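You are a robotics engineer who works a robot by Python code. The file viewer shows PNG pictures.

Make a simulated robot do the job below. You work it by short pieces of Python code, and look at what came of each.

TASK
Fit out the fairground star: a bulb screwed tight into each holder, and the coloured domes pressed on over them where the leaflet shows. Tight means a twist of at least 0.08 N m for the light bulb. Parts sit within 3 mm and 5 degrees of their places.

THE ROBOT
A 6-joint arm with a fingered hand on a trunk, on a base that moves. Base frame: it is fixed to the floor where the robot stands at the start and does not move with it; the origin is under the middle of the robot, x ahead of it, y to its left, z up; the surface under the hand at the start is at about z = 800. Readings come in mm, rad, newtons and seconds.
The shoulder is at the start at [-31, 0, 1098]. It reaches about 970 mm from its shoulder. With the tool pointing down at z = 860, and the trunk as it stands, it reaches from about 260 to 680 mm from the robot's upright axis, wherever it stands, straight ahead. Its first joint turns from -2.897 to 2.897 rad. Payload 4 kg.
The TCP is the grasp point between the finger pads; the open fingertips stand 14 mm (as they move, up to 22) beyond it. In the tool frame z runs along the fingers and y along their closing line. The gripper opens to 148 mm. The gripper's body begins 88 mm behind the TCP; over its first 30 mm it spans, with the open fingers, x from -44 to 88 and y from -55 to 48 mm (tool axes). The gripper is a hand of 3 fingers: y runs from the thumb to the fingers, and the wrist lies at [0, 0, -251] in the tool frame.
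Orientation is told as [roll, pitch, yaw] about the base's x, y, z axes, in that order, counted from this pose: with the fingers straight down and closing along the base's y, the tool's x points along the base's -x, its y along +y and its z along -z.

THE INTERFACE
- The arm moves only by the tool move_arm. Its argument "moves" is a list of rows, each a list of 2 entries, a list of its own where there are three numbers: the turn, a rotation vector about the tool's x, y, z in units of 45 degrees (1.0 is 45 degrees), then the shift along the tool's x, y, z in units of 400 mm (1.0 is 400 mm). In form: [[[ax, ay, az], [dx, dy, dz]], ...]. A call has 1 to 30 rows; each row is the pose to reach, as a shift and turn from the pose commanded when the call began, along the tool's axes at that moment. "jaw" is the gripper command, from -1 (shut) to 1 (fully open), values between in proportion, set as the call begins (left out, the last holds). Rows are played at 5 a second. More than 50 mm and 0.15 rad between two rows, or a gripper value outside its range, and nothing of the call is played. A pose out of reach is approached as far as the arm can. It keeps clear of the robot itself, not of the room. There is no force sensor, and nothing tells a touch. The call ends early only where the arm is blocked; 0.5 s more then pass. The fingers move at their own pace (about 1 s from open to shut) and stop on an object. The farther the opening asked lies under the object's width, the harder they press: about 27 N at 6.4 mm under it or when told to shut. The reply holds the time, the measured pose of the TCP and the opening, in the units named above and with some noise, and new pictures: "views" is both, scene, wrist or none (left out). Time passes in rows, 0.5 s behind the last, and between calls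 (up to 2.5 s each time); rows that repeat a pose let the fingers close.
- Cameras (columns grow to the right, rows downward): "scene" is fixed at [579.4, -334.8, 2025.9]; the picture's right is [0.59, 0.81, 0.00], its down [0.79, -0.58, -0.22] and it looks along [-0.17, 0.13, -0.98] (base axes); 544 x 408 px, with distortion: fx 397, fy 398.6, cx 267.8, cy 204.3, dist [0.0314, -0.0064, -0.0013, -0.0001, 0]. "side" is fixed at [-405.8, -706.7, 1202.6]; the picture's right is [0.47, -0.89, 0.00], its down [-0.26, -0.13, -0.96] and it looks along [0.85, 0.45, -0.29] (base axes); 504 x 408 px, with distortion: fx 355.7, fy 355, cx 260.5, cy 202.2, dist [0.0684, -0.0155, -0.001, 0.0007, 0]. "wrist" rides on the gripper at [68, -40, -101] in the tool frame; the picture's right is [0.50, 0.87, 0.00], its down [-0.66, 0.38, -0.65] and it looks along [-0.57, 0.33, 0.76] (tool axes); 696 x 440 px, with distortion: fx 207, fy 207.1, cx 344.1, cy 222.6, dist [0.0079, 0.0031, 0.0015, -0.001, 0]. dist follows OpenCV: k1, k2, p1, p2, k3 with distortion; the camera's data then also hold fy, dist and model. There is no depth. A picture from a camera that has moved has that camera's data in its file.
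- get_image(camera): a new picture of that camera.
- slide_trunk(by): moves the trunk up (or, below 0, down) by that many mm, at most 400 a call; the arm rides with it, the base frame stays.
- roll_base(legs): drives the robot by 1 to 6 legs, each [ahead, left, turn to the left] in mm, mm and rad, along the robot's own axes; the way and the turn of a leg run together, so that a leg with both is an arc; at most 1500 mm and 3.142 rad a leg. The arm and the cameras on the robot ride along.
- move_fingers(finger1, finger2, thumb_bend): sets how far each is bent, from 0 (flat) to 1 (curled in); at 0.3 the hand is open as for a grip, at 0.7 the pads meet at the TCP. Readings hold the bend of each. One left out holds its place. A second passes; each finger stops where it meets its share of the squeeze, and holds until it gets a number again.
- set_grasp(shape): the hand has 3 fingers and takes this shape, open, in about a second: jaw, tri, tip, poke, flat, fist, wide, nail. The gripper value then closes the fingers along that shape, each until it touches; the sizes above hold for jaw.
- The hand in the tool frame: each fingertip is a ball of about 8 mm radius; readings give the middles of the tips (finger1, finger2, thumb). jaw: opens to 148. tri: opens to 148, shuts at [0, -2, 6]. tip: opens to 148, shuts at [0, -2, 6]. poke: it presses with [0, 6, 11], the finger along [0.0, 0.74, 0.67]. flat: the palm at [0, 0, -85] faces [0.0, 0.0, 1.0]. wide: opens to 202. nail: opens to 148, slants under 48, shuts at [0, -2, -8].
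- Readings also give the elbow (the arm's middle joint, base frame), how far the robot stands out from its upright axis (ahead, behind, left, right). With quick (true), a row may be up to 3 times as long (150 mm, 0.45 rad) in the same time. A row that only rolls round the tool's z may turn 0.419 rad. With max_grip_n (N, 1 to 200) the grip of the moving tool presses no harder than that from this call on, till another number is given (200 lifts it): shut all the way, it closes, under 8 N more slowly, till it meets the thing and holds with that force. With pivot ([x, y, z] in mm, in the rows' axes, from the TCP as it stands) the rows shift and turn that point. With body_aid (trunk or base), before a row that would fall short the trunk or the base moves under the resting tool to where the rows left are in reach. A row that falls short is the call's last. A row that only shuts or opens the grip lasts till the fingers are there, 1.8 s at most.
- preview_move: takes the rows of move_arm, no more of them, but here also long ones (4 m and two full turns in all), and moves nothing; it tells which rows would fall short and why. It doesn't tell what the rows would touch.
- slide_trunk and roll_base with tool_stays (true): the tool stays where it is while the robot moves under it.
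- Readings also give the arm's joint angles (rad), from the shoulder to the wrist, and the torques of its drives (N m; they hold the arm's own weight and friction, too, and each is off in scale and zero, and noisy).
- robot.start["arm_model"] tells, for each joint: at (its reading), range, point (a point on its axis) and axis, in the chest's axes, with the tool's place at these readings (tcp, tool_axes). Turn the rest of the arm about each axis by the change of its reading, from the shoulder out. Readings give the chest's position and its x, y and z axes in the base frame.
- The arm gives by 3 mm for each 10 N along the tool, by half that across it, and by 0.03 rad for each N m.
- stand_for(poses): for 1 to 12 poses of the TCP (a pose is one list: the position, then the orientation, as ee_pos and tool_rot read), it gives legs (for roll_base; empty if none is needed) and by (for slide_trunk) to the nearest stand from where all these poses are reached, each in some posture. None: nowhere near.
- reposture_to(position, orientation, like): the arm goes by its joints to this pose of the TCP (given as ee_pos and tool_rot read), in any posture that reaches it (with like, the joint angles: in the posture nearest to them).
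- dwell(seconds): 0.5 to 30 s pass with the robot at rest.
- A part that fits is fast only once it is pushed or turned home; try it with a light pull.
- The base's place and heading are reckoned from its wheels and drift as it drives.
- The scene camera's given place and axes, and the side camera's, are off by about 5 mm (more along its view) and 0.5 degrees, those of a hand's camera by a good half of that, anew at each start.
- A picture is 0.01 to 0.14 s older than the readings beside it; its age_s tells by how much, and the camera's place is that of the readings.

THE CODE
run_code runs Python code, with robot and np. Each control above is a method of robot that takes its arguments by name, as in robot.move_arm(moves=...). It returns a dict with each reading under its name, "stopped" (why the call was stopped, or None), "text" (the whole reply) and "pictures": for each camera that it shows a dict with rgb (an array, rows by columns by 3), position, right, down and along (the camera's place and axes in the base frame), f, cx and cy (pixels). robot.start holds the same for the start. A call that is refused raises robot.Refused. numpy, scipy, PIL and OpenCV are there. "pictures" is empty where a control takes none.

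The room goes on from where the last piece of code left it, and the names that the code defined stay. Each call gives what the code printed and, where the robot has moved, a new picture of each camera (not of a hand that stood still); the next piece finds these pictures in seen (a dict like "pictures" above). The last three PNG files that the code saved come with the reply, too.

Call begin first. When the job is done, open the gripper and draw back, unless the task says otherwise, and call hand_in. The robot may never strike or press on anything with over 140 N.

Request:
begin()

```text
The code runs in /workdir/runs/start0.
clock: 0.0
ee_pos: [408.5, -215.0, 1125.6]
tool_rot: [0.001, 0.0, -0.001]
opening: 147.8
shape: jaw
bend: [0.3, 0.3, 0.3]
fingertips: [[71.2, 41.0, 6.4], [-71.2, 41.3, 5.6], [-0.2, -82.1, 6.7]]
joint angles: [0.503, 0.164, 0.0, 1.574, 0.079, 1.269, -2.091]
joint torques: [0.71, -15.42, -0.32, -8.44, -0.03, 0.11, 0.02]
elbow: [112.5, -47.6, 1441.5]
trunk travel left (down, up): [-250.0, 67.0]
robot x, y, heading: [1.3, -0.6, -0.003]
stands out: [491.0, 293.0, 356.0, 306.0]
chest position: [-59.6, -0.8, 1102.6]
chest axes: [[0.988, 0.0, -0.1541], [0.0, 1.0, 0.0], [0.1541, 0.0, 0.988]]
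at 0 s; pictures: scene, wrist, side
```

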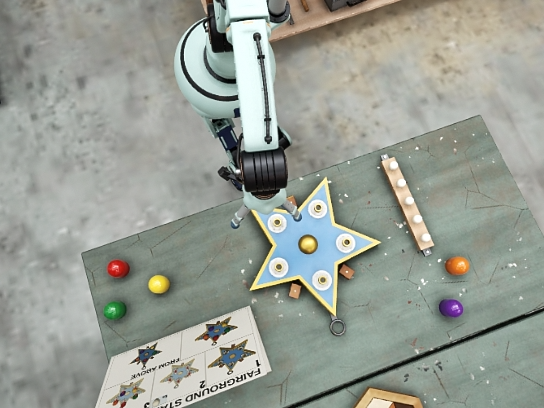

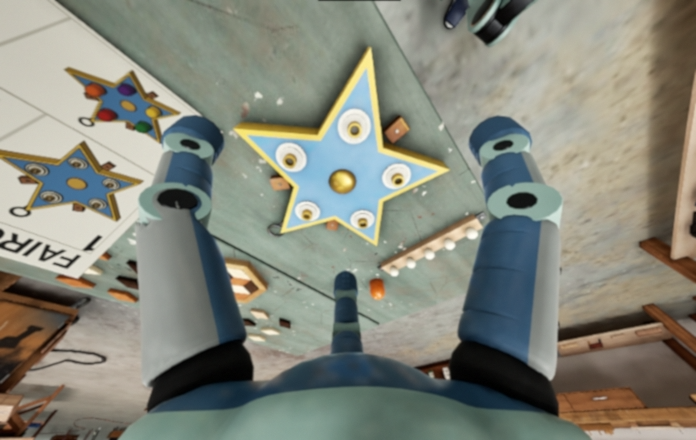

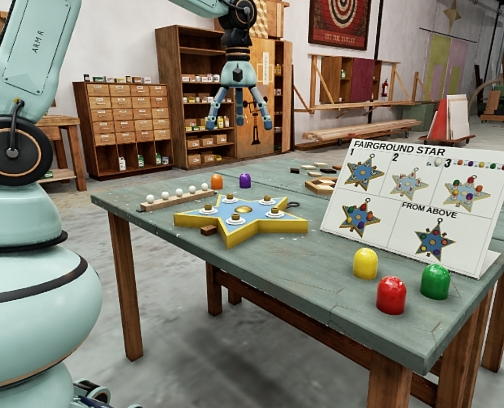

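```python
import cv2
from PIL import Image
print(robot.start.keys())
print(robot.start['text'])
print(robot.start['arm_model'])
P=robot.start['pictures']
for k,v in P.items():
    print(k,{a:(b if a!='rgb' else b.shape) for a,b in v.items()})
def save(rgb,name,box=None,s=3):
    im=Image.fromarray(rgb)
    if box: im=im.crop(box)
    im=im.resize((int(im.width*s),int(im.height*s)),Image.LANCZOS); im.save(name)
save(P['side']['rgb'],'a.png',(310,130,504,330),5)
save(P['scene']['rgb'],'b.png',(70,130,490,408),3)
save(P['wrist']['rgb'],'c.png',(0,0,500,330),3)
```

```text
dict_keys(['stopped', 'text', 'clock', 'ee_pos', 'tool_rot', 'opening', 'shape', 'bend', 'fingertips', 'joint angles', 'joint torques', 'elbow', 'trunk travel left (down, up)', 'robot x, y, heading', 'stands out', 'chest position', 'chest axes', 'pictures', 'arm_model'])
clock: 0.0
ee_pos: [408.5, -215.0, 1125.6]
tool_rot: [0.001, 0.0, -0.001]
opening: 147.8
shape: jaw
bend: [0.3, 0.3, 0.3]
fingertips: [[71.2, 41.0, 6.4], [-71.2, 41.3, 5.6], [-0.2, -82.1, 6.7]]
joint angles: [0.503, 0.164, 0.0, 1.574, 0.079, 1.269, -2.091]
joint torques: [0.71, -15.42, -0.32, -8.44, -0.03, 0.11, 0.02]
elbow: [112.5, -47.6, 1441.5]
trunk travel left (down, up): [-250.0, 67.0]
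robot x, y, heading: [1.3, -0.6, -0.003]
stands out: [491.0, 293.0, 356.0, 306.0]
chest position: [-59.6, -0.8, 1102.6]
chest axes: [[0.988, 0.0, -0.1541], [0.0, 1.0, 0.0], [0.1541, 0.0, 0.988]]
{'at': [0.50248, 0.16458, 0.0, 1.57359, 0.07784, 1.26816, -2.0916], 'range': [[-2.86234, 2.86234], [-1.46608, 2.05949], [0.0, 0.0], [0.03491, 2.56563], [-2.86234, 2.86234], [-2.00713, 2.00713], [-3.00197, 3.00197]], 'point': [[30.0, 0.0, -167.5], [30.0, 0.0, 0.0], [46.1, -8.9, 110.8], [116.7, -47.6, 363.1], [217.8, -103.2, 382.2], [420.8, -214.8, 343.0], [431.6, -214.8, 273.8]], 'axis': [[0.0, 0.0, -1.0], [0.4816, 0.8764, 0.0], [0.0, 0.0, 0.0], [0.4816, 0.8764, 0.0], [0.8641, -0.4749, -0.1667], [0.4915, 0.8675, 0.0767], [0.1542, 0.0, -0.988]], 'slides': [False, False, False, False, False, False, False], 'tcp': [459.5, -214.8, 95.3], 'tool_axes': [[-0.988, -0.0001, -0.1542], [-0.0001, 1.0, 0.0], [0.1542, 0.0, -0.988]]}
scene {'position': array([ 579.4, -334.8, 2025.9]), 'right': array([0.5924, 0.8056, 0.    ]), 'down': array([ 0.7865, -0.5783, -0.217 ]), 'along': array([-0.1748,  0.1285, -0.9762]), 'f': 397.0, 'cx': 267.8, 'cy': 204.3, 'fy': 398.6, 'dist': array([ 0.0314, -0.0064, -0.0013, -0.0001,  0.    ]), 'model': 'radial', 'age_s': 0.09, 'rgb': (408, 544, 3)}
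wrist {'position': array([ 340.1, -253.7, 1226.9]), 'right': array([-5.00e-01,  8.66e-01,  3.00e-04]), 'down': array([0.6553, 0.3781, 0.654 ]), 'along': array([ 0.5663,  0.3271, -0.7565]), 'f': 207.0, 'cx': 344.1, 'cy': 222.6, 'fy': 207.1, 'dist': array([ 0.0079,  0.0031,  0.0015, -0.001 ,  0.    ]), 'model': 'radial', 'age_s': 0.04, 'rgb': (440, 696, 3)}
side {'position': array([-405.8, -706.7, 1202.6]), 'right': array([ 0.4652, -0.8852,  0.    ]), 'down': array([-0.2556, -0.1343, -0.9574]), 'along': array([ 0.8475,  0.4454, -0.2887]), 'f': 355.7, 'cx': 260.5, 'cy': 202.2, 'fy': 355.0, 'dist': array([ 0.0684, -0.0155, -0.001 ,  0.0007,  0.    ]), 'model': 'radial', 'age_s': 0.068, 'rgb': (408, 504, 3)}
at 0 s; pictures: a.png, b.png, c.png
```

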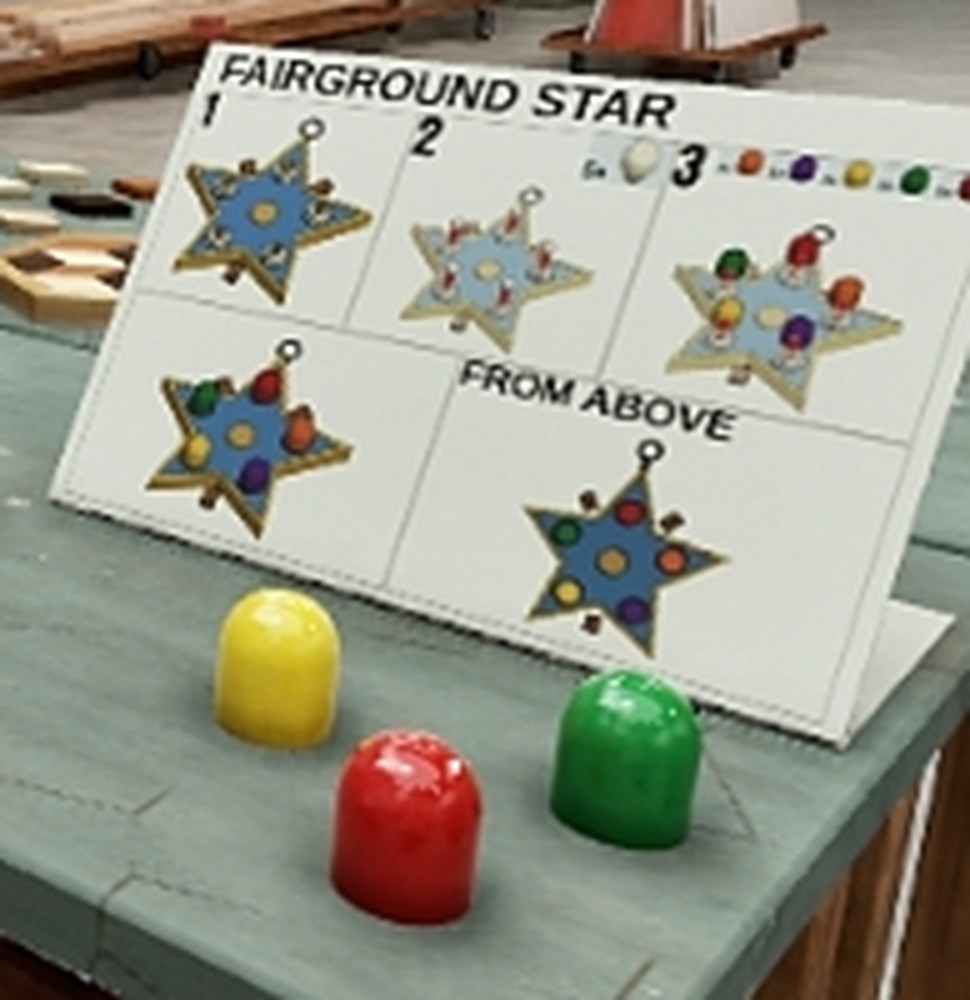

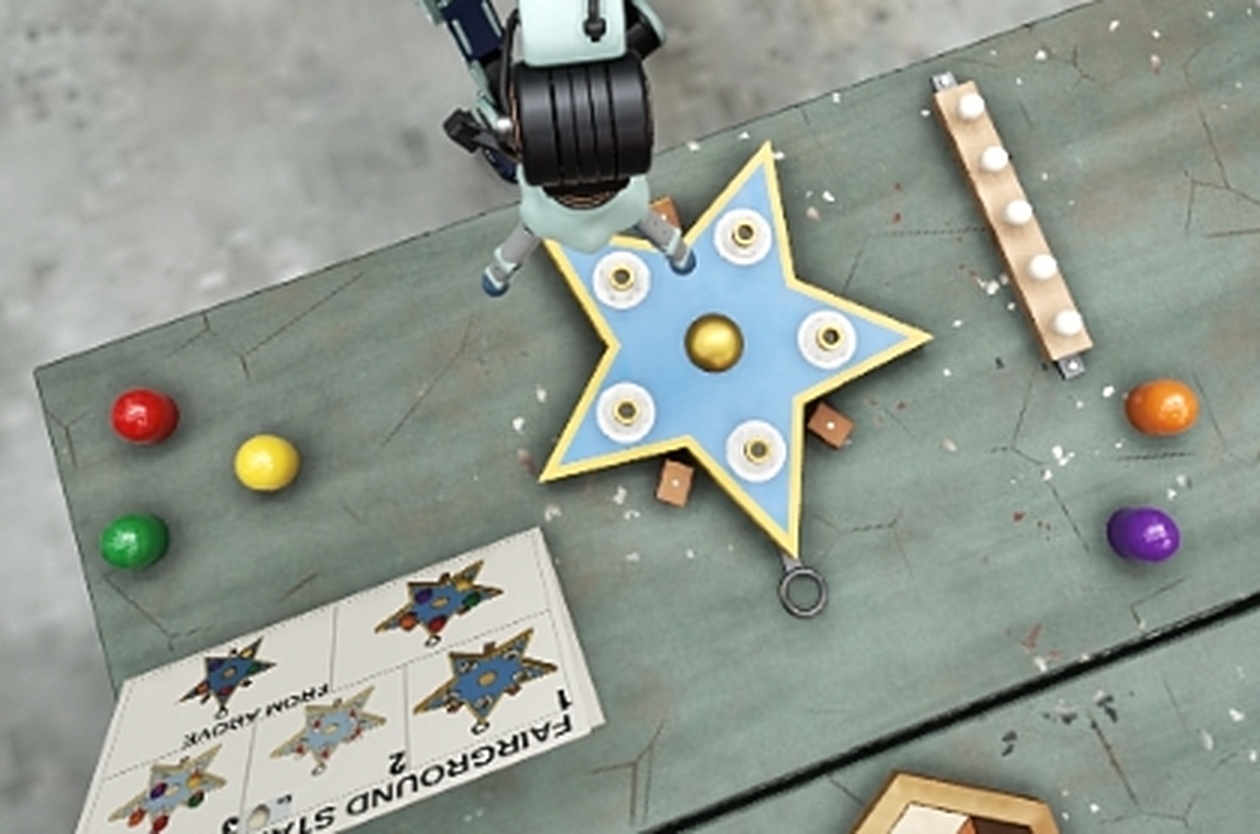

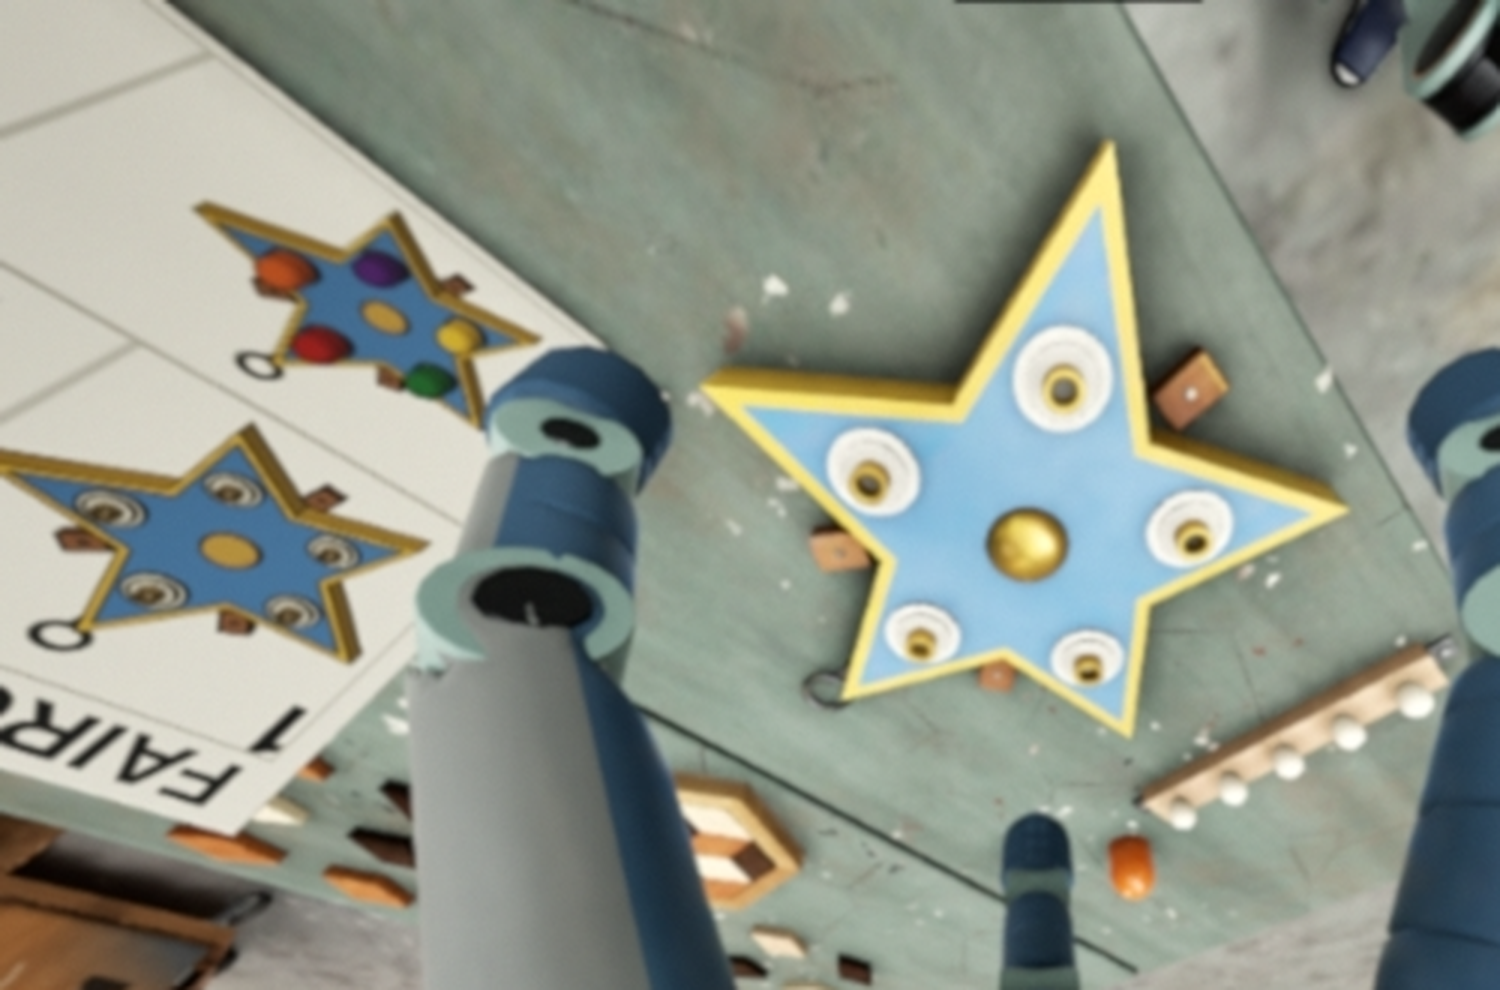

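```python
from scipy.spatial.transform import Rotation as Rot
from scipy.optimize import least_squares
np.set_printoptions(precision=2,suppress=True,linewidth=150)
def camR(c):
    R=np.array([c['right'],c['down'],c['along']],float)
    U,_,Vt=np.linalg.svd(R); return U@Vt
def Kof(c): return np.array([[c['f'],0,c['cx']],[0,c.get('fy',c['f']),c['cy']],[0,0,1.]])
def proj(c,X):
    X=np.atleast_2d(np.array(X,float))
    Y=(X-c['position'])@camR(c).T
    p,_=cv2.projectPoints(Y,np.zeros(3),np.zeros(3),Kof(c),np.array(c['dist'],float))
    return p.reshape(-1,2)
def ray(c,uv):
    p=cv2.undistortPoints(np.array(uv,float).reshape(-1,1,2),Kof(c),np.array(c['dist'],float)).reshape(-1,2)
    d=np.c_[p,np.ones(len(p))]@camR(c)
    return d/np.linalg.norm(d,axis=1)[:,None]
def onz(c,uv,z):
    d=ray(c,uv); t=(z-c['position'][2])/d[:,2]
    return c['position']+d*t[:,None]
def tri(obs):
    A=np.zeros((3,3));b=np.zeros(3)
    for c,uv in obs:
        d=ray(c,uv)[0]; M=np.eye(3)-np.outer(d,d); A+=M;b+=M@c['position']
    X=np.linalg.solve(A,b)
    return X,[ (proj(c,X)[0]-uv).round(1) for c,uv in obs]
S0=P['scene'];W0=P['wrist'];D0=P['side']
sc=lambda x,y:(70+x/3-0.33,130+y/3-0.33)
wr=lambda x,y:(x/3-0.33,y/3-0.33)
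for n,a,b in [('ringH',(758,450),(919,645)),('H_l',(829,338),(1088,668)),('H_nl',(744,234),(1194,542)),('H_nr',(622,276),(1064,391)),('H_r',(626,411),(869,483)),('b1',(971,106),(1415,701)),('b5',(1068,323),(1183,816)),('tip',(932,336),(1130,738)),('tip2',(540,482),(700,385))]:
    print(n,tri([(S0,sc(*a)),(W0,wr(*b))]))
for n,a in [('red',(145,416)),('yel',(267,463)),('grn',(135,541)),('org',(1162,406)),('pur',(1143,534))]:
    print(n,onz(S0,sc(*a),830))
for n,a in [('leaf',(539,528)),('leaf2',(122,680)),('corner',(35,370)),('edge',(1090,0))]:
    print(n,onz(S0,sc(*a),800))
save(P['side']['rgb'],'a.png',(120,150,330,270),7)
```

```text
ringH (array([ 642.69, -182.78,  853.3 ]), [array([ 0.6, -0.6]), array([-1. , -0.4])])
H_l (array([597.7 , -58.87, 854.07]), [array([ 0.6, -1.1]), array([-1.5, -0.3])])
H_nl (array([465.6 , -64.19, 863.96]), [array([ 0.4, -1.3]), array([-2.2, -0.1])])
H_nr (array([ 428.27, -186.45,  856.78]), [array([ 0.8, -0.9]), array([-2. , -0.8])])
H_r (array([ 537.88, -262.58,  851.16]), [array([ 0.9, -0.5]), array([-1.5, -1. ])])
b1 (array([496.9 , 210.24, 843.45]), [array([-0. , -0.6]), array([-0.9,  0.1])])
b5 (array([726.44, 144.17, 840.91]), [array([ 0.3, -1. ]), array([-1. , -0.1])])
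tip (array([656.82,  26.88, 842.26]), [array([ 0.4, -0.9]), array([-1.1, -0.2])])
tip2 (array([ 542.39, -371.94,  826.58]), [array([ 0.6, -0.1]), array([-0.8, -0.8])])
red [[ 258.4 -650.2  830. ]]
yel [[ 367.95 -578.35  830.  ]]
grn [[ 354.44 -720.16  830.  ]]
org [[845.84 165.6  830.  ]]
pur [[925.64  68.25 830.  ]]
leaf [[ 576.4  -401.13  800.  ]]
leaf2 [[ 452.   -806.88  800.  ]]
corner [[ 144.73 -723.25  800.  ]]
edge [[479.89 410.54 800.  ]]
at 0 s; pictures: a.png
```

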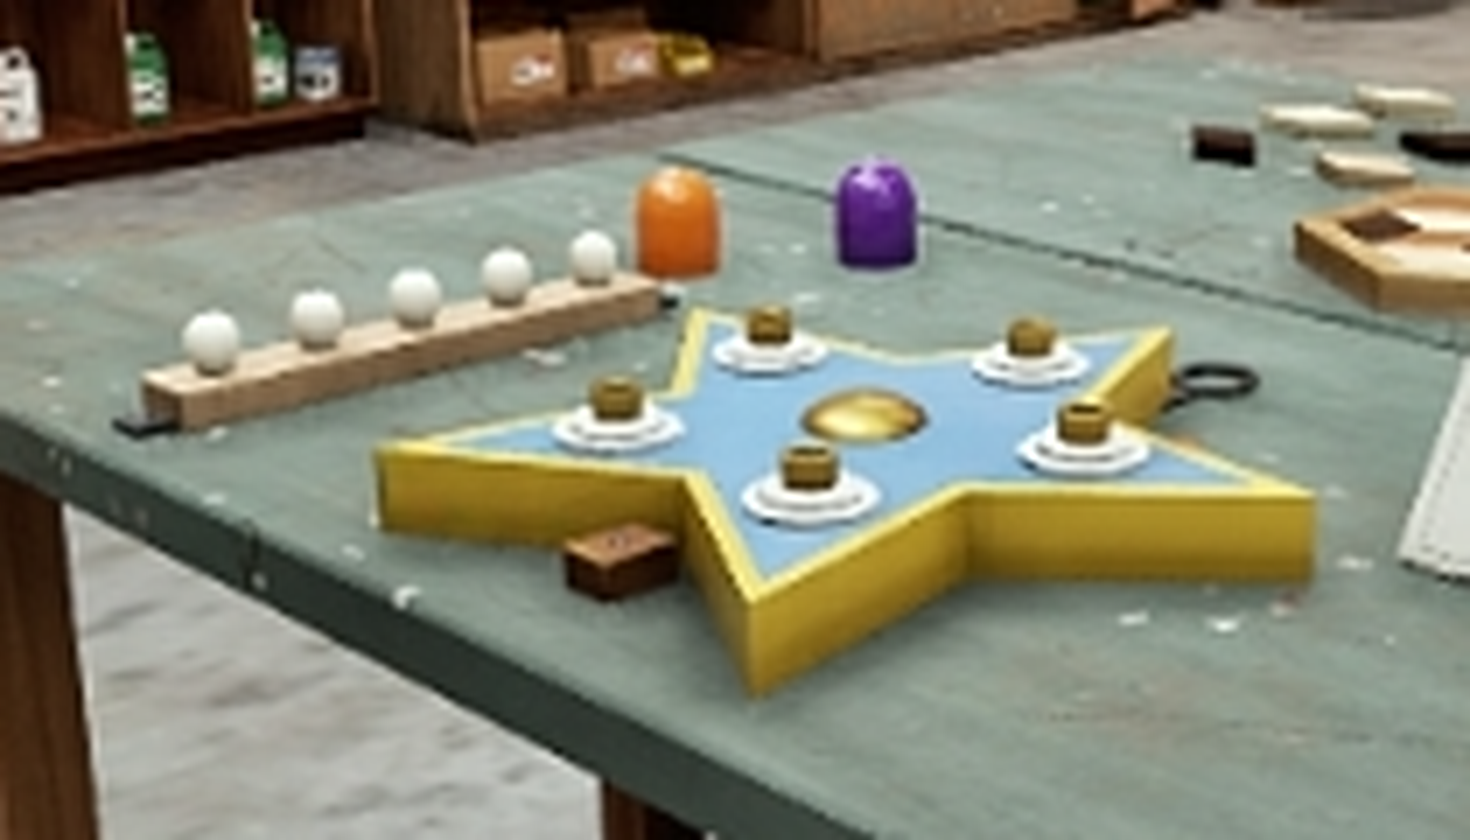

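```python
R0=np.diag([-1.,1,-1])
def Rof(rpy): return Rot.from_euler('xyz',rpy).as_matrix()@R0
def rpyof(R): return Rot.from_matrix(R@R0).as_euler('xyz')
for nm,p in [('b1',[497,210,850]),('b5',[726,144,850]),('ring',[643,-183,880]),('nr',[428,-186,880]),('org',[846,166,840]),('pur',[926,68,840]),('red',[258,-650,840]),('yel',[368,-578,840]),('grn',[354,-720,840])]:
    try:
        r=robot.stand_for(poses=[p+[0,0,0],[p[0],p[1],p[2]+100,0,0,0]])
        print(nm,r['text'] if isinstance(r,dict) else r)
    except Exception as e: print(nm,repr(e))
r=robot.stand_for(poses=[[726,144,850,0,0,0],[726,144,950,0,0,0],[643,-183,980,0,0,0],[428,-186,880,0,0,0],[497,210,850,0,0,0]]);print(r)
r=robot.preview_move(moves=[[[0,0,0],[-(726-408.5)/400,(144+215)/400,(1125.6-900)/400]]]);print(r)
save(P['side']['rgb'],'a.png',None,2.5)
save(P['scene']['rgb'],'b.png',None,2.5)
```

```text
b1 legs: []
by: 0.0
b5 legs: [[225.0, 0.0, 0.0]]
by: 0.0
ring legs: [[150.0, 0.0, 0.0]]
by: 0.0
nr legs: []
by: 0.0
org legs: [[300.0, 150.0, 0.0]]
by: 0.0
pur legs: [[450.0, 150.0, 0.0]]
by: -200.0
red legs: [[75.0, -150.0, 0.0]]
by: 0.0
yel legs: [[75.0, -150.0, 0.0]]
by: 0.0
grn legs: [[150.0, -225.0, 0.0]]
by: 0.0
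{'stopped': None, 'text': 'legs: [[225.0, 0.0, 0.0]]\nby: 0.0', 'legs': [[225.0, 0.0, 0.0]], 'by': 0.0, 'pictures': {}}
{'stopped': None, 'text': 'would fall short: row 1 (row 1: the arm is stretched; short by 71.0 mm and 0.0 rad; no clear posture reaches the last pose from here; it does with the base 200.0 mm ahead and 0.0 to the left; it does with the tool turned by [0.367, -0.367, 0.0] rad about the base axes; with body_aid the robot looks for a place from which the rows are in reach)\nfingertips at the last pose, as now bent (base frame): [[655.0, 185.0, 895.0], [797.0, 185.0, 895.0], [726.0, 62.0, 895.0]]', 'would fall short': 'row 1 (row 1: the arm is stretched; short by 71.0 mm and 0.0 rad; no clear posture reaches the last pose from here; it does with the base 200.0 mm ahead and 0.0 to the left; it does with the tool turned by [0.367, -0.367, 0.0] rad about the base axes; with body_aid the robot looks for a place from which the rows are in reach)', 'fingertips at the last pose, as now bent (base frame)': [[655.0, 185.0, 895.0], [797.0, 185.0, 895.0], [726.0, 62.0, 895.0]], 'pictures': {}}
at 0 s; pictures: scene, wrist, side, a.png, b.png
```

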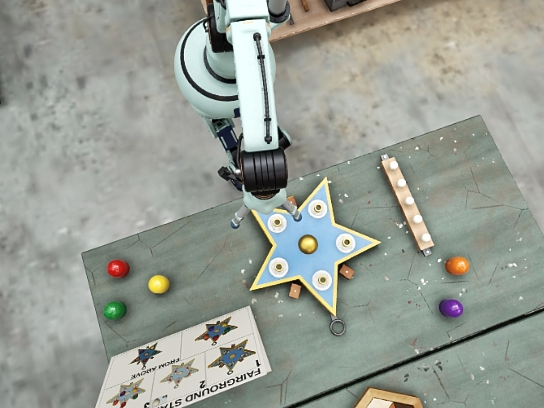

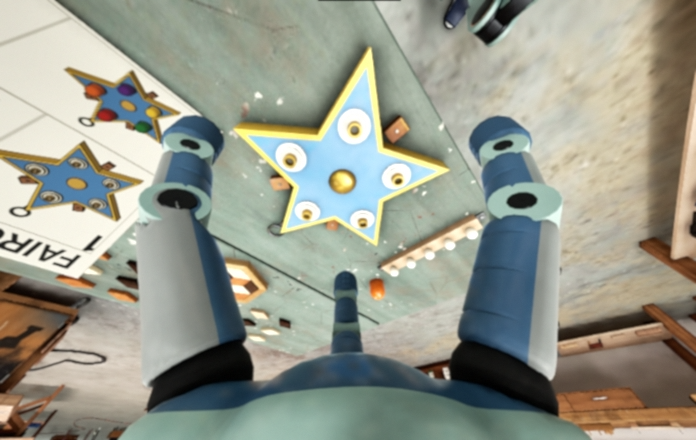

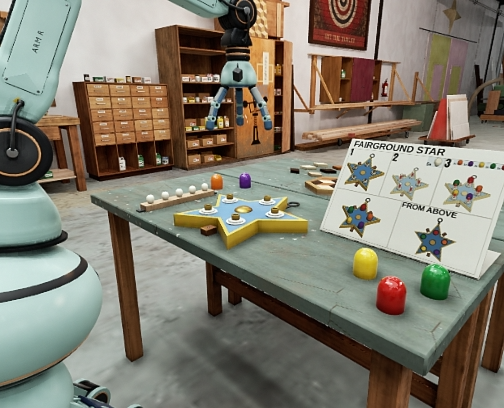

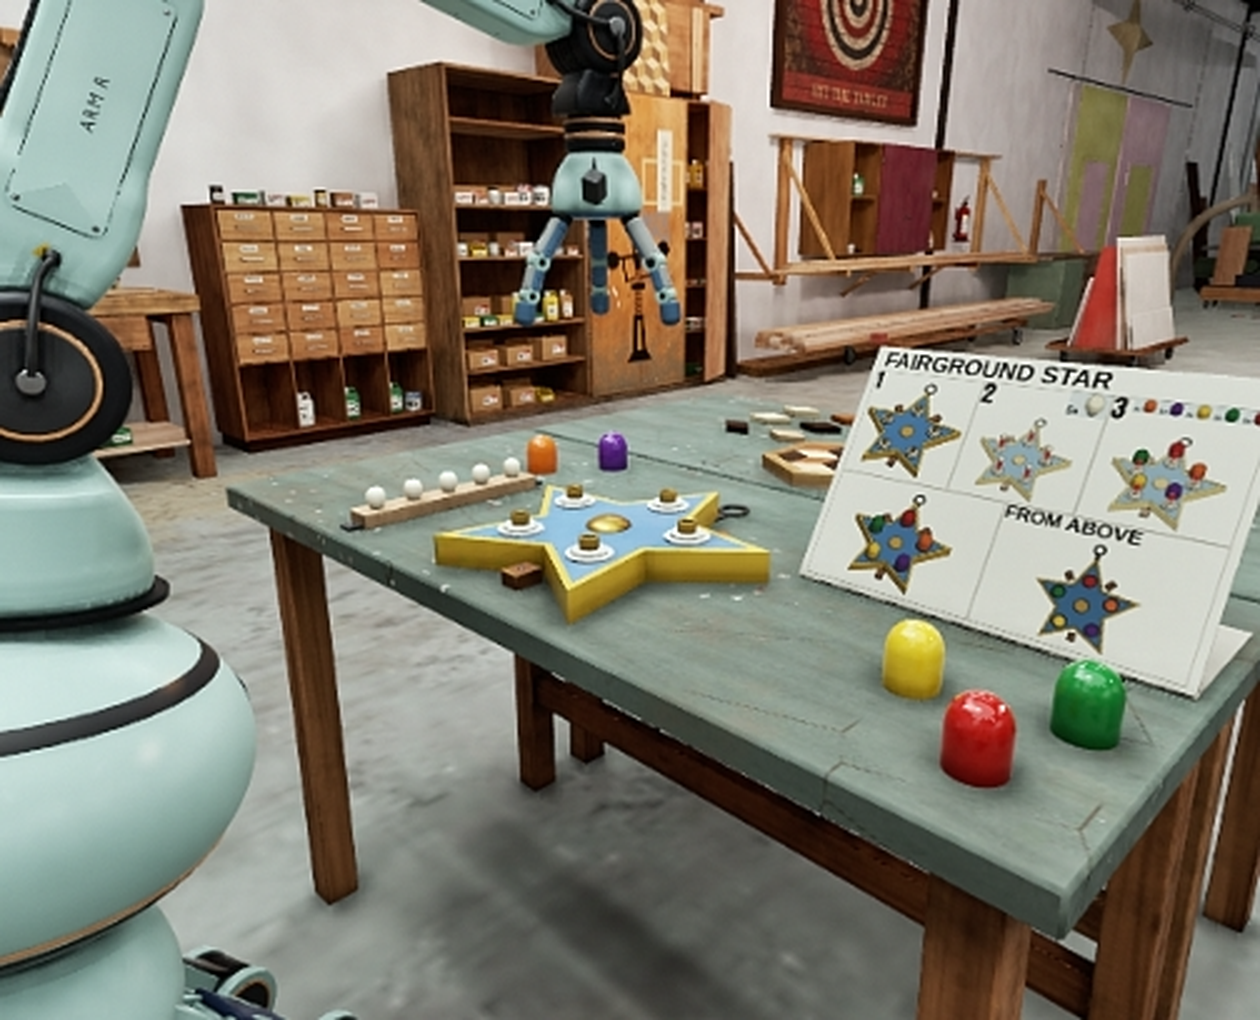

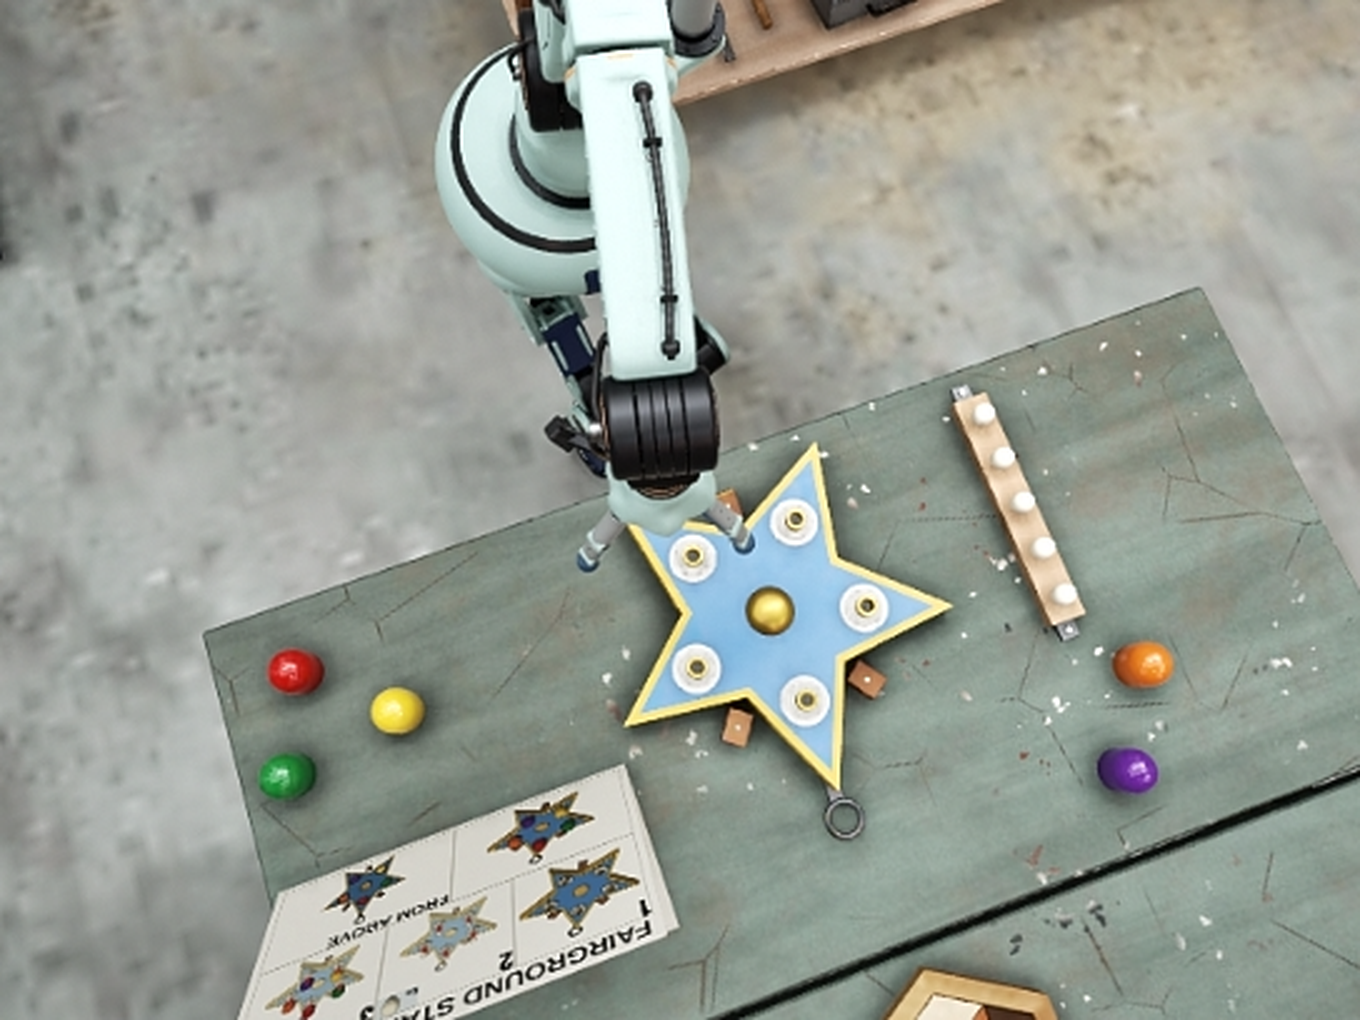

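```python
# ball: tangent rays in scene picture (left, right) and side picture (right edge)
cS=S0
for z in (700,750,800):
    a=onz(cS,[(435/2.5,160/2.5),(690/2.5,175/2.5),(565/2.5,294/2.5)],z); print(z,a, (a[0]+a[1])/2, np.linalg.norm(a[0]-a[1])/2)
d=ray(D0,(256/2.5,730/2.5))[0]
for t in (700,750,800,850): print(D0['position']+d*t)
print(onz(D0,[(228/2.5,488/2.5),(1062/2.5,893/2.5)],800))
print(onz(D0,[(335/2.5,900/2.5),(537/2.5,788/2.5),(255/2.5,1010/2.5)],0))
print(onz(S0,[(205/2.5,633/2.5),(1200/2.5,288/2.5)],800))
print(tri([(S0,(627/2.5,765/2.5)),(D0,(800/2.5,573/2.5))]))
```

```text
700 [[-287.68 -126.39  700.  ]
 [ -46.31  162.76  700.  ]
 [  -2.3   -93.13  700.  ]] [-166.99   18.18  700.  ] 188.3260758592959
750 [[-254.98 -134.25  750.  ]
 [ -22.71  144.    750.  ]
 [  19.64 -102.25  750.  ]] [-138.85    4.87  750.  ] 181.22425536531838
800 [[-222.28 -142.11  800.  ]
 [   0.88  125.23  800.  ]
 [  41.57 -111.36  800.  ]] [-110.7    -8.44  800.  ] 174.1224348713409
[ -43.24 -206.88  872.86]
[ -17.34 -171.18  849.31]
[   8.56 -135.48  825.76]
[ 34.46 -99.78 802.21]
[[ 538.41  579.79  800.  ]
 [ 141.58 -713.08  800.  ]]
[[ 569.67  477.47    0.  ]
 [1032.25  342.31    0.  ]
 [ 335.28  402.65    0.  ]]
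[[ 146.44 -721.94  800.  ]
 [ 533.16  566.66  800.  ]]
(array([ 579.19, -395.93,  809.89]), [array([ 0.4, -0.5]), array([0.6, 0. ])])
at 0 s; pictures: none, as the robot has not moved
```

```python
KEYS=['clock','ee_pos','tool_rot','opening','bend','joint angles','joint torques','robot x, y, heading','stopped']
def show(r,keys=KEYS):
    print(' | '.join(f"{k}: {r.get(k)}" for k in keys))
r=robot.roll_base(legs=[[140,0,0]])
print(r['text'])
for i in range(5):
    r=robot.dwell(seconds=0.5); show(r,['clock','ee_pos','tool_rot','joint angles','joint torques','robot x, y, heading','chest position'])
```

```text
clock: 1.7
ee_pos: [551.7, -215.9, 1125.8]
tool_rot: [0.001, 0.0, -0.003]
opening: 147.8
shape: jaw
bend: [0.3, 0.3, 0.3]
fingertips: [[71.2, 41.0, 6.4], [-71.2, 41.3, 5.6], [-0.2, -82.1, 6.7]]
joint angles: [0.503, 0.164, 0.0, 1.574, 0.079, 1.269, -2.091]
joint torques: [0.47, -15.45, -0.32, -8.77, -0.15, 0.18, 0.05]
elbow: [252.4, -47.7, 1443.9]
trunk travel left (down, up): [-250.0, 67.0]
robot x, y, heading: [142.9, 1.7, -0.003]
stands out: [492.0, 292.0, 356.0, 306.0]
chest position: [83.8, 1.2, 1102.0]
chest axes: [[0.988, -0.0021, -0.1547], [0.0021, 1.0, 0.0], [0.1547, -0.0003, 0.988]]
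clock: 2.2 | ee_pos: [551.5, -215.9, 1126.1] | tool_rot: [0.001, 0.0, -0.003] | joint angles: [0.503, 0.164, 0.0, 1.574, 0.079, 1.269, -2.091] | joint torques: [0.49, -15.48, -0.43, -8.66, -0.1, 0.12, 0.07] | robot x, y, heading: [143.4, 1.7, -0.003] | chest position: [83.6, 1.2, 1102.0]
clock: 2.7 | ee_pos: [551.5, -215.8, 1126.1] | tool_rot: [0.001, 0.0, -0.003] | joint angles: [0.503, 0.164, 0.0, 1.574, 0.079, 1.269, -2.091] | joint torques: [0.69, -15.5, -0.22, -8.39, -0.06, 0.1, 0.05] | robot x, y, heading: [143.4, 1.7, -0.003] | chest position: [83.6, 1.3, 1102.0]
clock: 3.2 | ee_pos: [551.5, -215.8, 1126.1] | tool_rot: [0.001, 0.0, -0.003] | joint angles: [0.503, 0.164, 0.0, 1.574, 0.079, 1.269, -2.091] | joint torques: [0.72, -15.63, -0.27, -8.5, -0.1, 0.12, 0.05] | robot x, y, heading: [143.4, 1.7, -0.003] | chest position: [83.6, 1.3, 1102.0]
clock: 3.7 | ee_pos: [551.5, -215.9, 1126.1] | tool_rot: [0.001, 0.0, -0.003] | joint angles: [0.503, 0.164, 0.0, 1.574, 0.079, 1.269, -2.091] | joint torques: [0.56, -15.47, -0.52, -8.28, -0.1, 0.12, 0.07] | robot x, y, heading: [143.4, 1.7, -0.003] | chest position: [83.6, 1.3, 1102.0]
clock: 4.2 | ee_pos: [551.5, -215.9, 1126.1] | tool_rot: [0.001, 0.0, -0.003] | joint angles: [0.503, 0.164, 0.0, 1.574, 0.079, 1.269, -2.091] | joint torques: [0.67, -15.33, -0.18, -8.53, -0.07, 0.14, 0.06] | robot x, y, heading: [143.4, 1.7, -0.003] | chest position: [83.6, 1.3, 1102.0]
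at 4 s; pictures: scene, wrist, side
```

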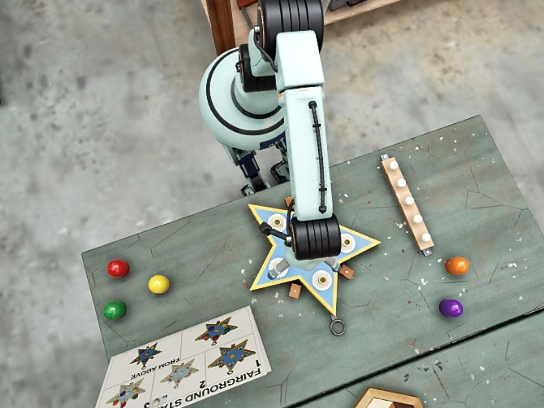

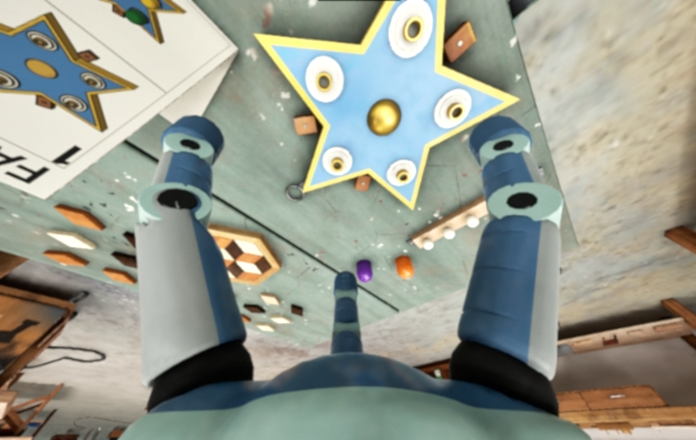

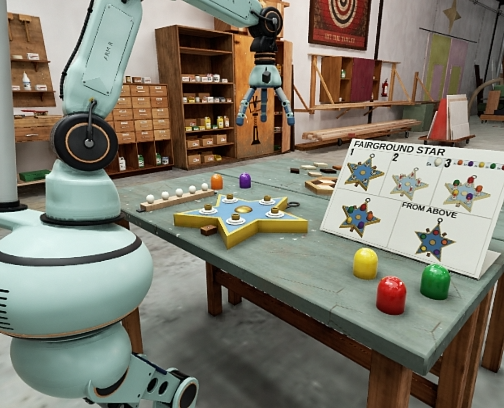

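```python
import pickle
class St: pass
G=St()
G.p=np.array(r['ee_pos'],float); G.R=Rof(r['tool_rot']); G.yaw=r['tool_rot'][2]; G.last=r
def Ryaw(y): return Rof([0,0,y])
def rows_for(poses):
    rows=[]
    for p,R in poses:
        rv=Rot.from_matrix(G.R.T@R).as_rotvec()/(np.pi/4); d=G.R.T@(np.array(p)-G.p)/400
        rows.append([rv.tolist(),d.tolist()])
    return rows
def play(poses,**kw):
    r=robot.move_arm(moves=rows_for(poses),**kw)
    G.last=r
    if r['stopped']:
        print('STOPPED',r['stopped']); resync(r)
    else:
        G.p=np.array(poses[-1][0],float); G.R=poses[-1][1]
    return r
def resync(r):
    G.p=np.array(r['ee_pos'],float); G.R=Rof(r['tool_rot']); y=r['tool_rot'][2]
    j=r['joint angles']; est=-j[6]-j[0]-1.59+r['robot x, y, heading'][2]
    G.yaw=y+2*np.pi*round((est-y)/(2*np.pi)); G.last=r
def goto(p=None,yaw=None,step=30,astep=0.14,hold=0,**kw):
    """straight line, tool down; yaw continuous"""
    p=G.p.copy() if p is None else np.array(p,float); yaw=G.yaw if yaw is None else yaw
    p0=G.p.copy(); y0=G.yaw
    n=max(1,int(np.ceil(max(np.linalg.norm(p-p0)/step,abs(yaw-y0)/astep))))
    L=[(p0+(p-p0)*k/n,y0+(yaw-y0)*k/n) for k in range(1,n+1)]+[(p,yaw)]*hold
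    views=kw.pop('views',None)
    while L:
        m=0
        while m<min(len(L),30) and abs(L[m][1]-G.yaw)<3.05: m+=1
        ch,L=L[:m],L[m:]
        k2=dict(kw)
        if views and not L: k2['views']=views
        r=play([(a,Ryaw(b)) for a,b in ch],**k2)
        if r['stopped']: return r
        G.yaw=ch[-1][1]
    return r
VIEWS=[]
def snap(tag='',cam='wrist'):
    r=robot.get_image(camera=cam)
    c=r['pictures'][cam]; c['ee']=np.array(r['ee_pos']) if 'ee_pos' in r else None; c['rot']=r.get('tool_rot'); c['tag']=tag; c['r']={k:v for k,v in r.items() if k!='pictures'}
    if cam=='wrist': VIEWS.append(c)
    return c
r=goto([535,-150,1000],0,hold=2); show(r)
c=snap('star'); print(c['r']); print(c['position'],c['right'],c['age_s'])
```

```text
clock: 5.7 | ee_pos: [534.2, -150.3, 999.3] | tool_rot: [0.001, 0.0, -0.003] | opening: 147.8 | bend: [0.3, 0.3, 0.3] | joint angles: [0.363, 0.183, 0.0, 1.929, 0.07, 0.887, -1.974] | joint torques: [0.71, -15.01, -0.42, -7.41, -0.01, 0.16, 0.03] | robot x, y, heading: [143.4, 1.7, -0.003] | stopped: None
{'stopped': None, 'text': 'taken', 'taken': ''}
[ 466.4 -189.9 1101.7] [-0.5   0.87  0.  ] 0.045
at 6 s; pictures: scene, wrist, side
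```

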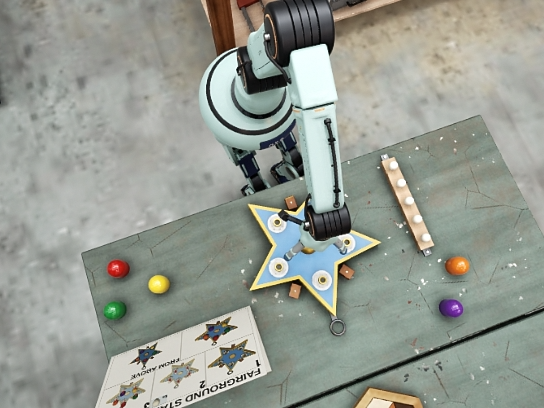

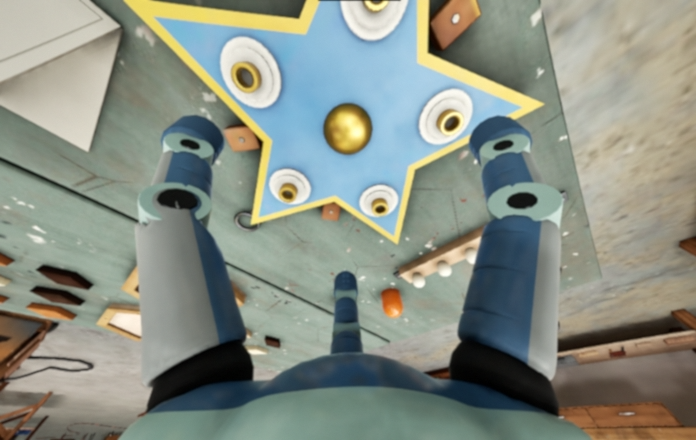

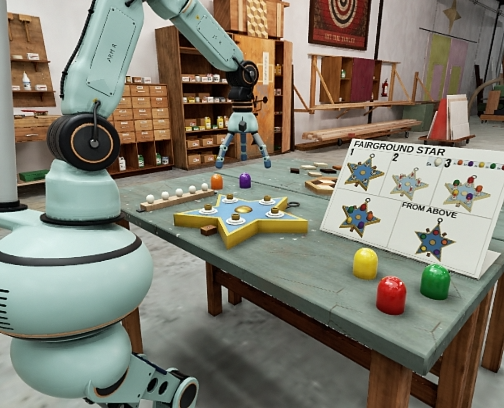

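```python
def look(p,yaw,tag=''):
    r=goto(p,yaw,astep=0.14 if np.linalg.norm(np.array(p)-G.p)>0.01 else 0.35,hold=2,views='wrist')
    c=r['pictures']['wrist']; c['ee']=np.array(r['ee_pos']); c['rot']=np.array(r['tool_rot']); c['tag']=tag; c['j']=r['joint angles']; c['base']=r['robot x, y, heading']; c['cmd']=(G.p.copy(),G.yaw)
    VIEWS.append(c); print(len(VIEWS)-1,r['ee_pos'],r['tool_rot'],r['joint angles'],r['robot x, y, heading'],r['stopped'])
    return c
VIEWS.clear()
for y in (0.8,0,-0.8,-1.6,-2.4,-3.2,-4.0,-4.7):
    look([535,-150,1010],y,'star')
for y in (-4.7,-3.6,-2.5,-1.4,-0.3,0.8):
    look([535,-150,920],y,'star')
def montage(ims,name,cols=3,s=1):
    h,w=ims[0].shape[:2]; rows=(len(ims)+cols-1)//cols
    M=np.zeros((rows*h,cols*w,3),np.uint8)
    for i,im in enumerate(ims): M[i//cols*h:i//cols*h+h,i%cols*w:i%cols*w+w]=im
    save(M,name,None,s)
montage([v['rgb'] for v in VIEWS[:8]],'a.png',3,0.8)
montage([v['rgb'] for v in VIEWS[8:]],'b.png',3,0.8)
```

```text
0 [533.6, -151.3, 1009.3] [-0.002, 0.001, 0.803] [0.365, 0.169, 0.0, 1.918, 0.07, 0.909, -2.777] [143.4, 1.7, -0.003] None
1 [533.7, -151.1, 1009.3] [-0.002, -0.003, 0.001] [0.363, 0.168, 0.0, 1.92, 0.068, 0.908, -1.972] [143.4, 1.7, -0.003] None
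2 [533.6, -151.2, 1009.3] [-0.004, -0.002, -0.802] [0.361, 0.168, 0.0, 1.918, 0.063, 0.909, -1.169] [143.4, 1.7, -0.003] None
3 [534.2, -149.1, 1010.0] [0.002, -0.001, -1.601] [0.365, 0.166, 0.0, 1.922, 0.068, 0.908, -0.374] [143.4, 1.7, -0.003] None
4 [535.2, -148.9, 1010.5] [0.0, -0.003, -2.399] [0.361, 0.168, 0.0, 1.916, 0.066, 0.915, 0.429] [143.4, 1.7, -0.003] None
5 [535.0, -148.8, 1010.5] [0.0, -0.002, 3.082] [0.363, 0.169, 0.0, 1.913, 0.068, 0.918, 1.229] [143.4, 1.7, -0.003] None
6 [534.4, -148.9, 1009.8] [0.0, 0.005, 2.278] [0.36, 0.166, 0.0, 1.92, 0.066, 0.909, 2.035] [143.4, 1.7, -0.003] None
7 [534.2, -149.6, 1009.3] [0.0, 0.003, 1.581] [0.361, 0.168, 0.0, 1.92, 0.066, 0.909, 2.73] [143.4, 1.7, -0.003] None
8 [533.8, -149.6, 919.1] [0.0, 0.003, 1.586] [0.351, 0.316, 0.0, 2.004, 0.08, 0.679, 2.716] [143.4, 1.7, -0.003] None
9 [534.1, -148.8, 921.1] [0.002, 0.004, 2.684] [0.351, 0.312, 0.0, 2.005, 0.08, 0.675, 1.616] [143.4, 1.7, -0.003] None
10 [534.2, -149.9, 921.3] [0.003, 0.003, -2.497] [0.351, 0.314, 0.0, 2.004, 0.086, 0.675, 0.51] [143.4, 1.7, -0.003] None
11 [534.1, -149.9, 920.6] [0.001, 0.001, -1.398] [0.353, 0.316, 0.0, 2.0, 0.086, 0.682, -0.592] [143.4, 1.7, -0.003] None
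12 [534.8, -150.3, 919.3] [0.002, 0.003, -0.298] [0.354, 0.319, 0.0, 1.997, 0.089, 0.684, -1.693] [143.4, 1.7, -0.003] None
13 [533.6, -149.9, 919.5] [-0.003, -0.002, 0.806] [0.353, 0.318, 0.0, 2.004, 0.087, 0.675, -2.796] [143.4, 1.7, -0.003] None
at 23 s; pictures: scene, wrist, side, a.png, b.png
```

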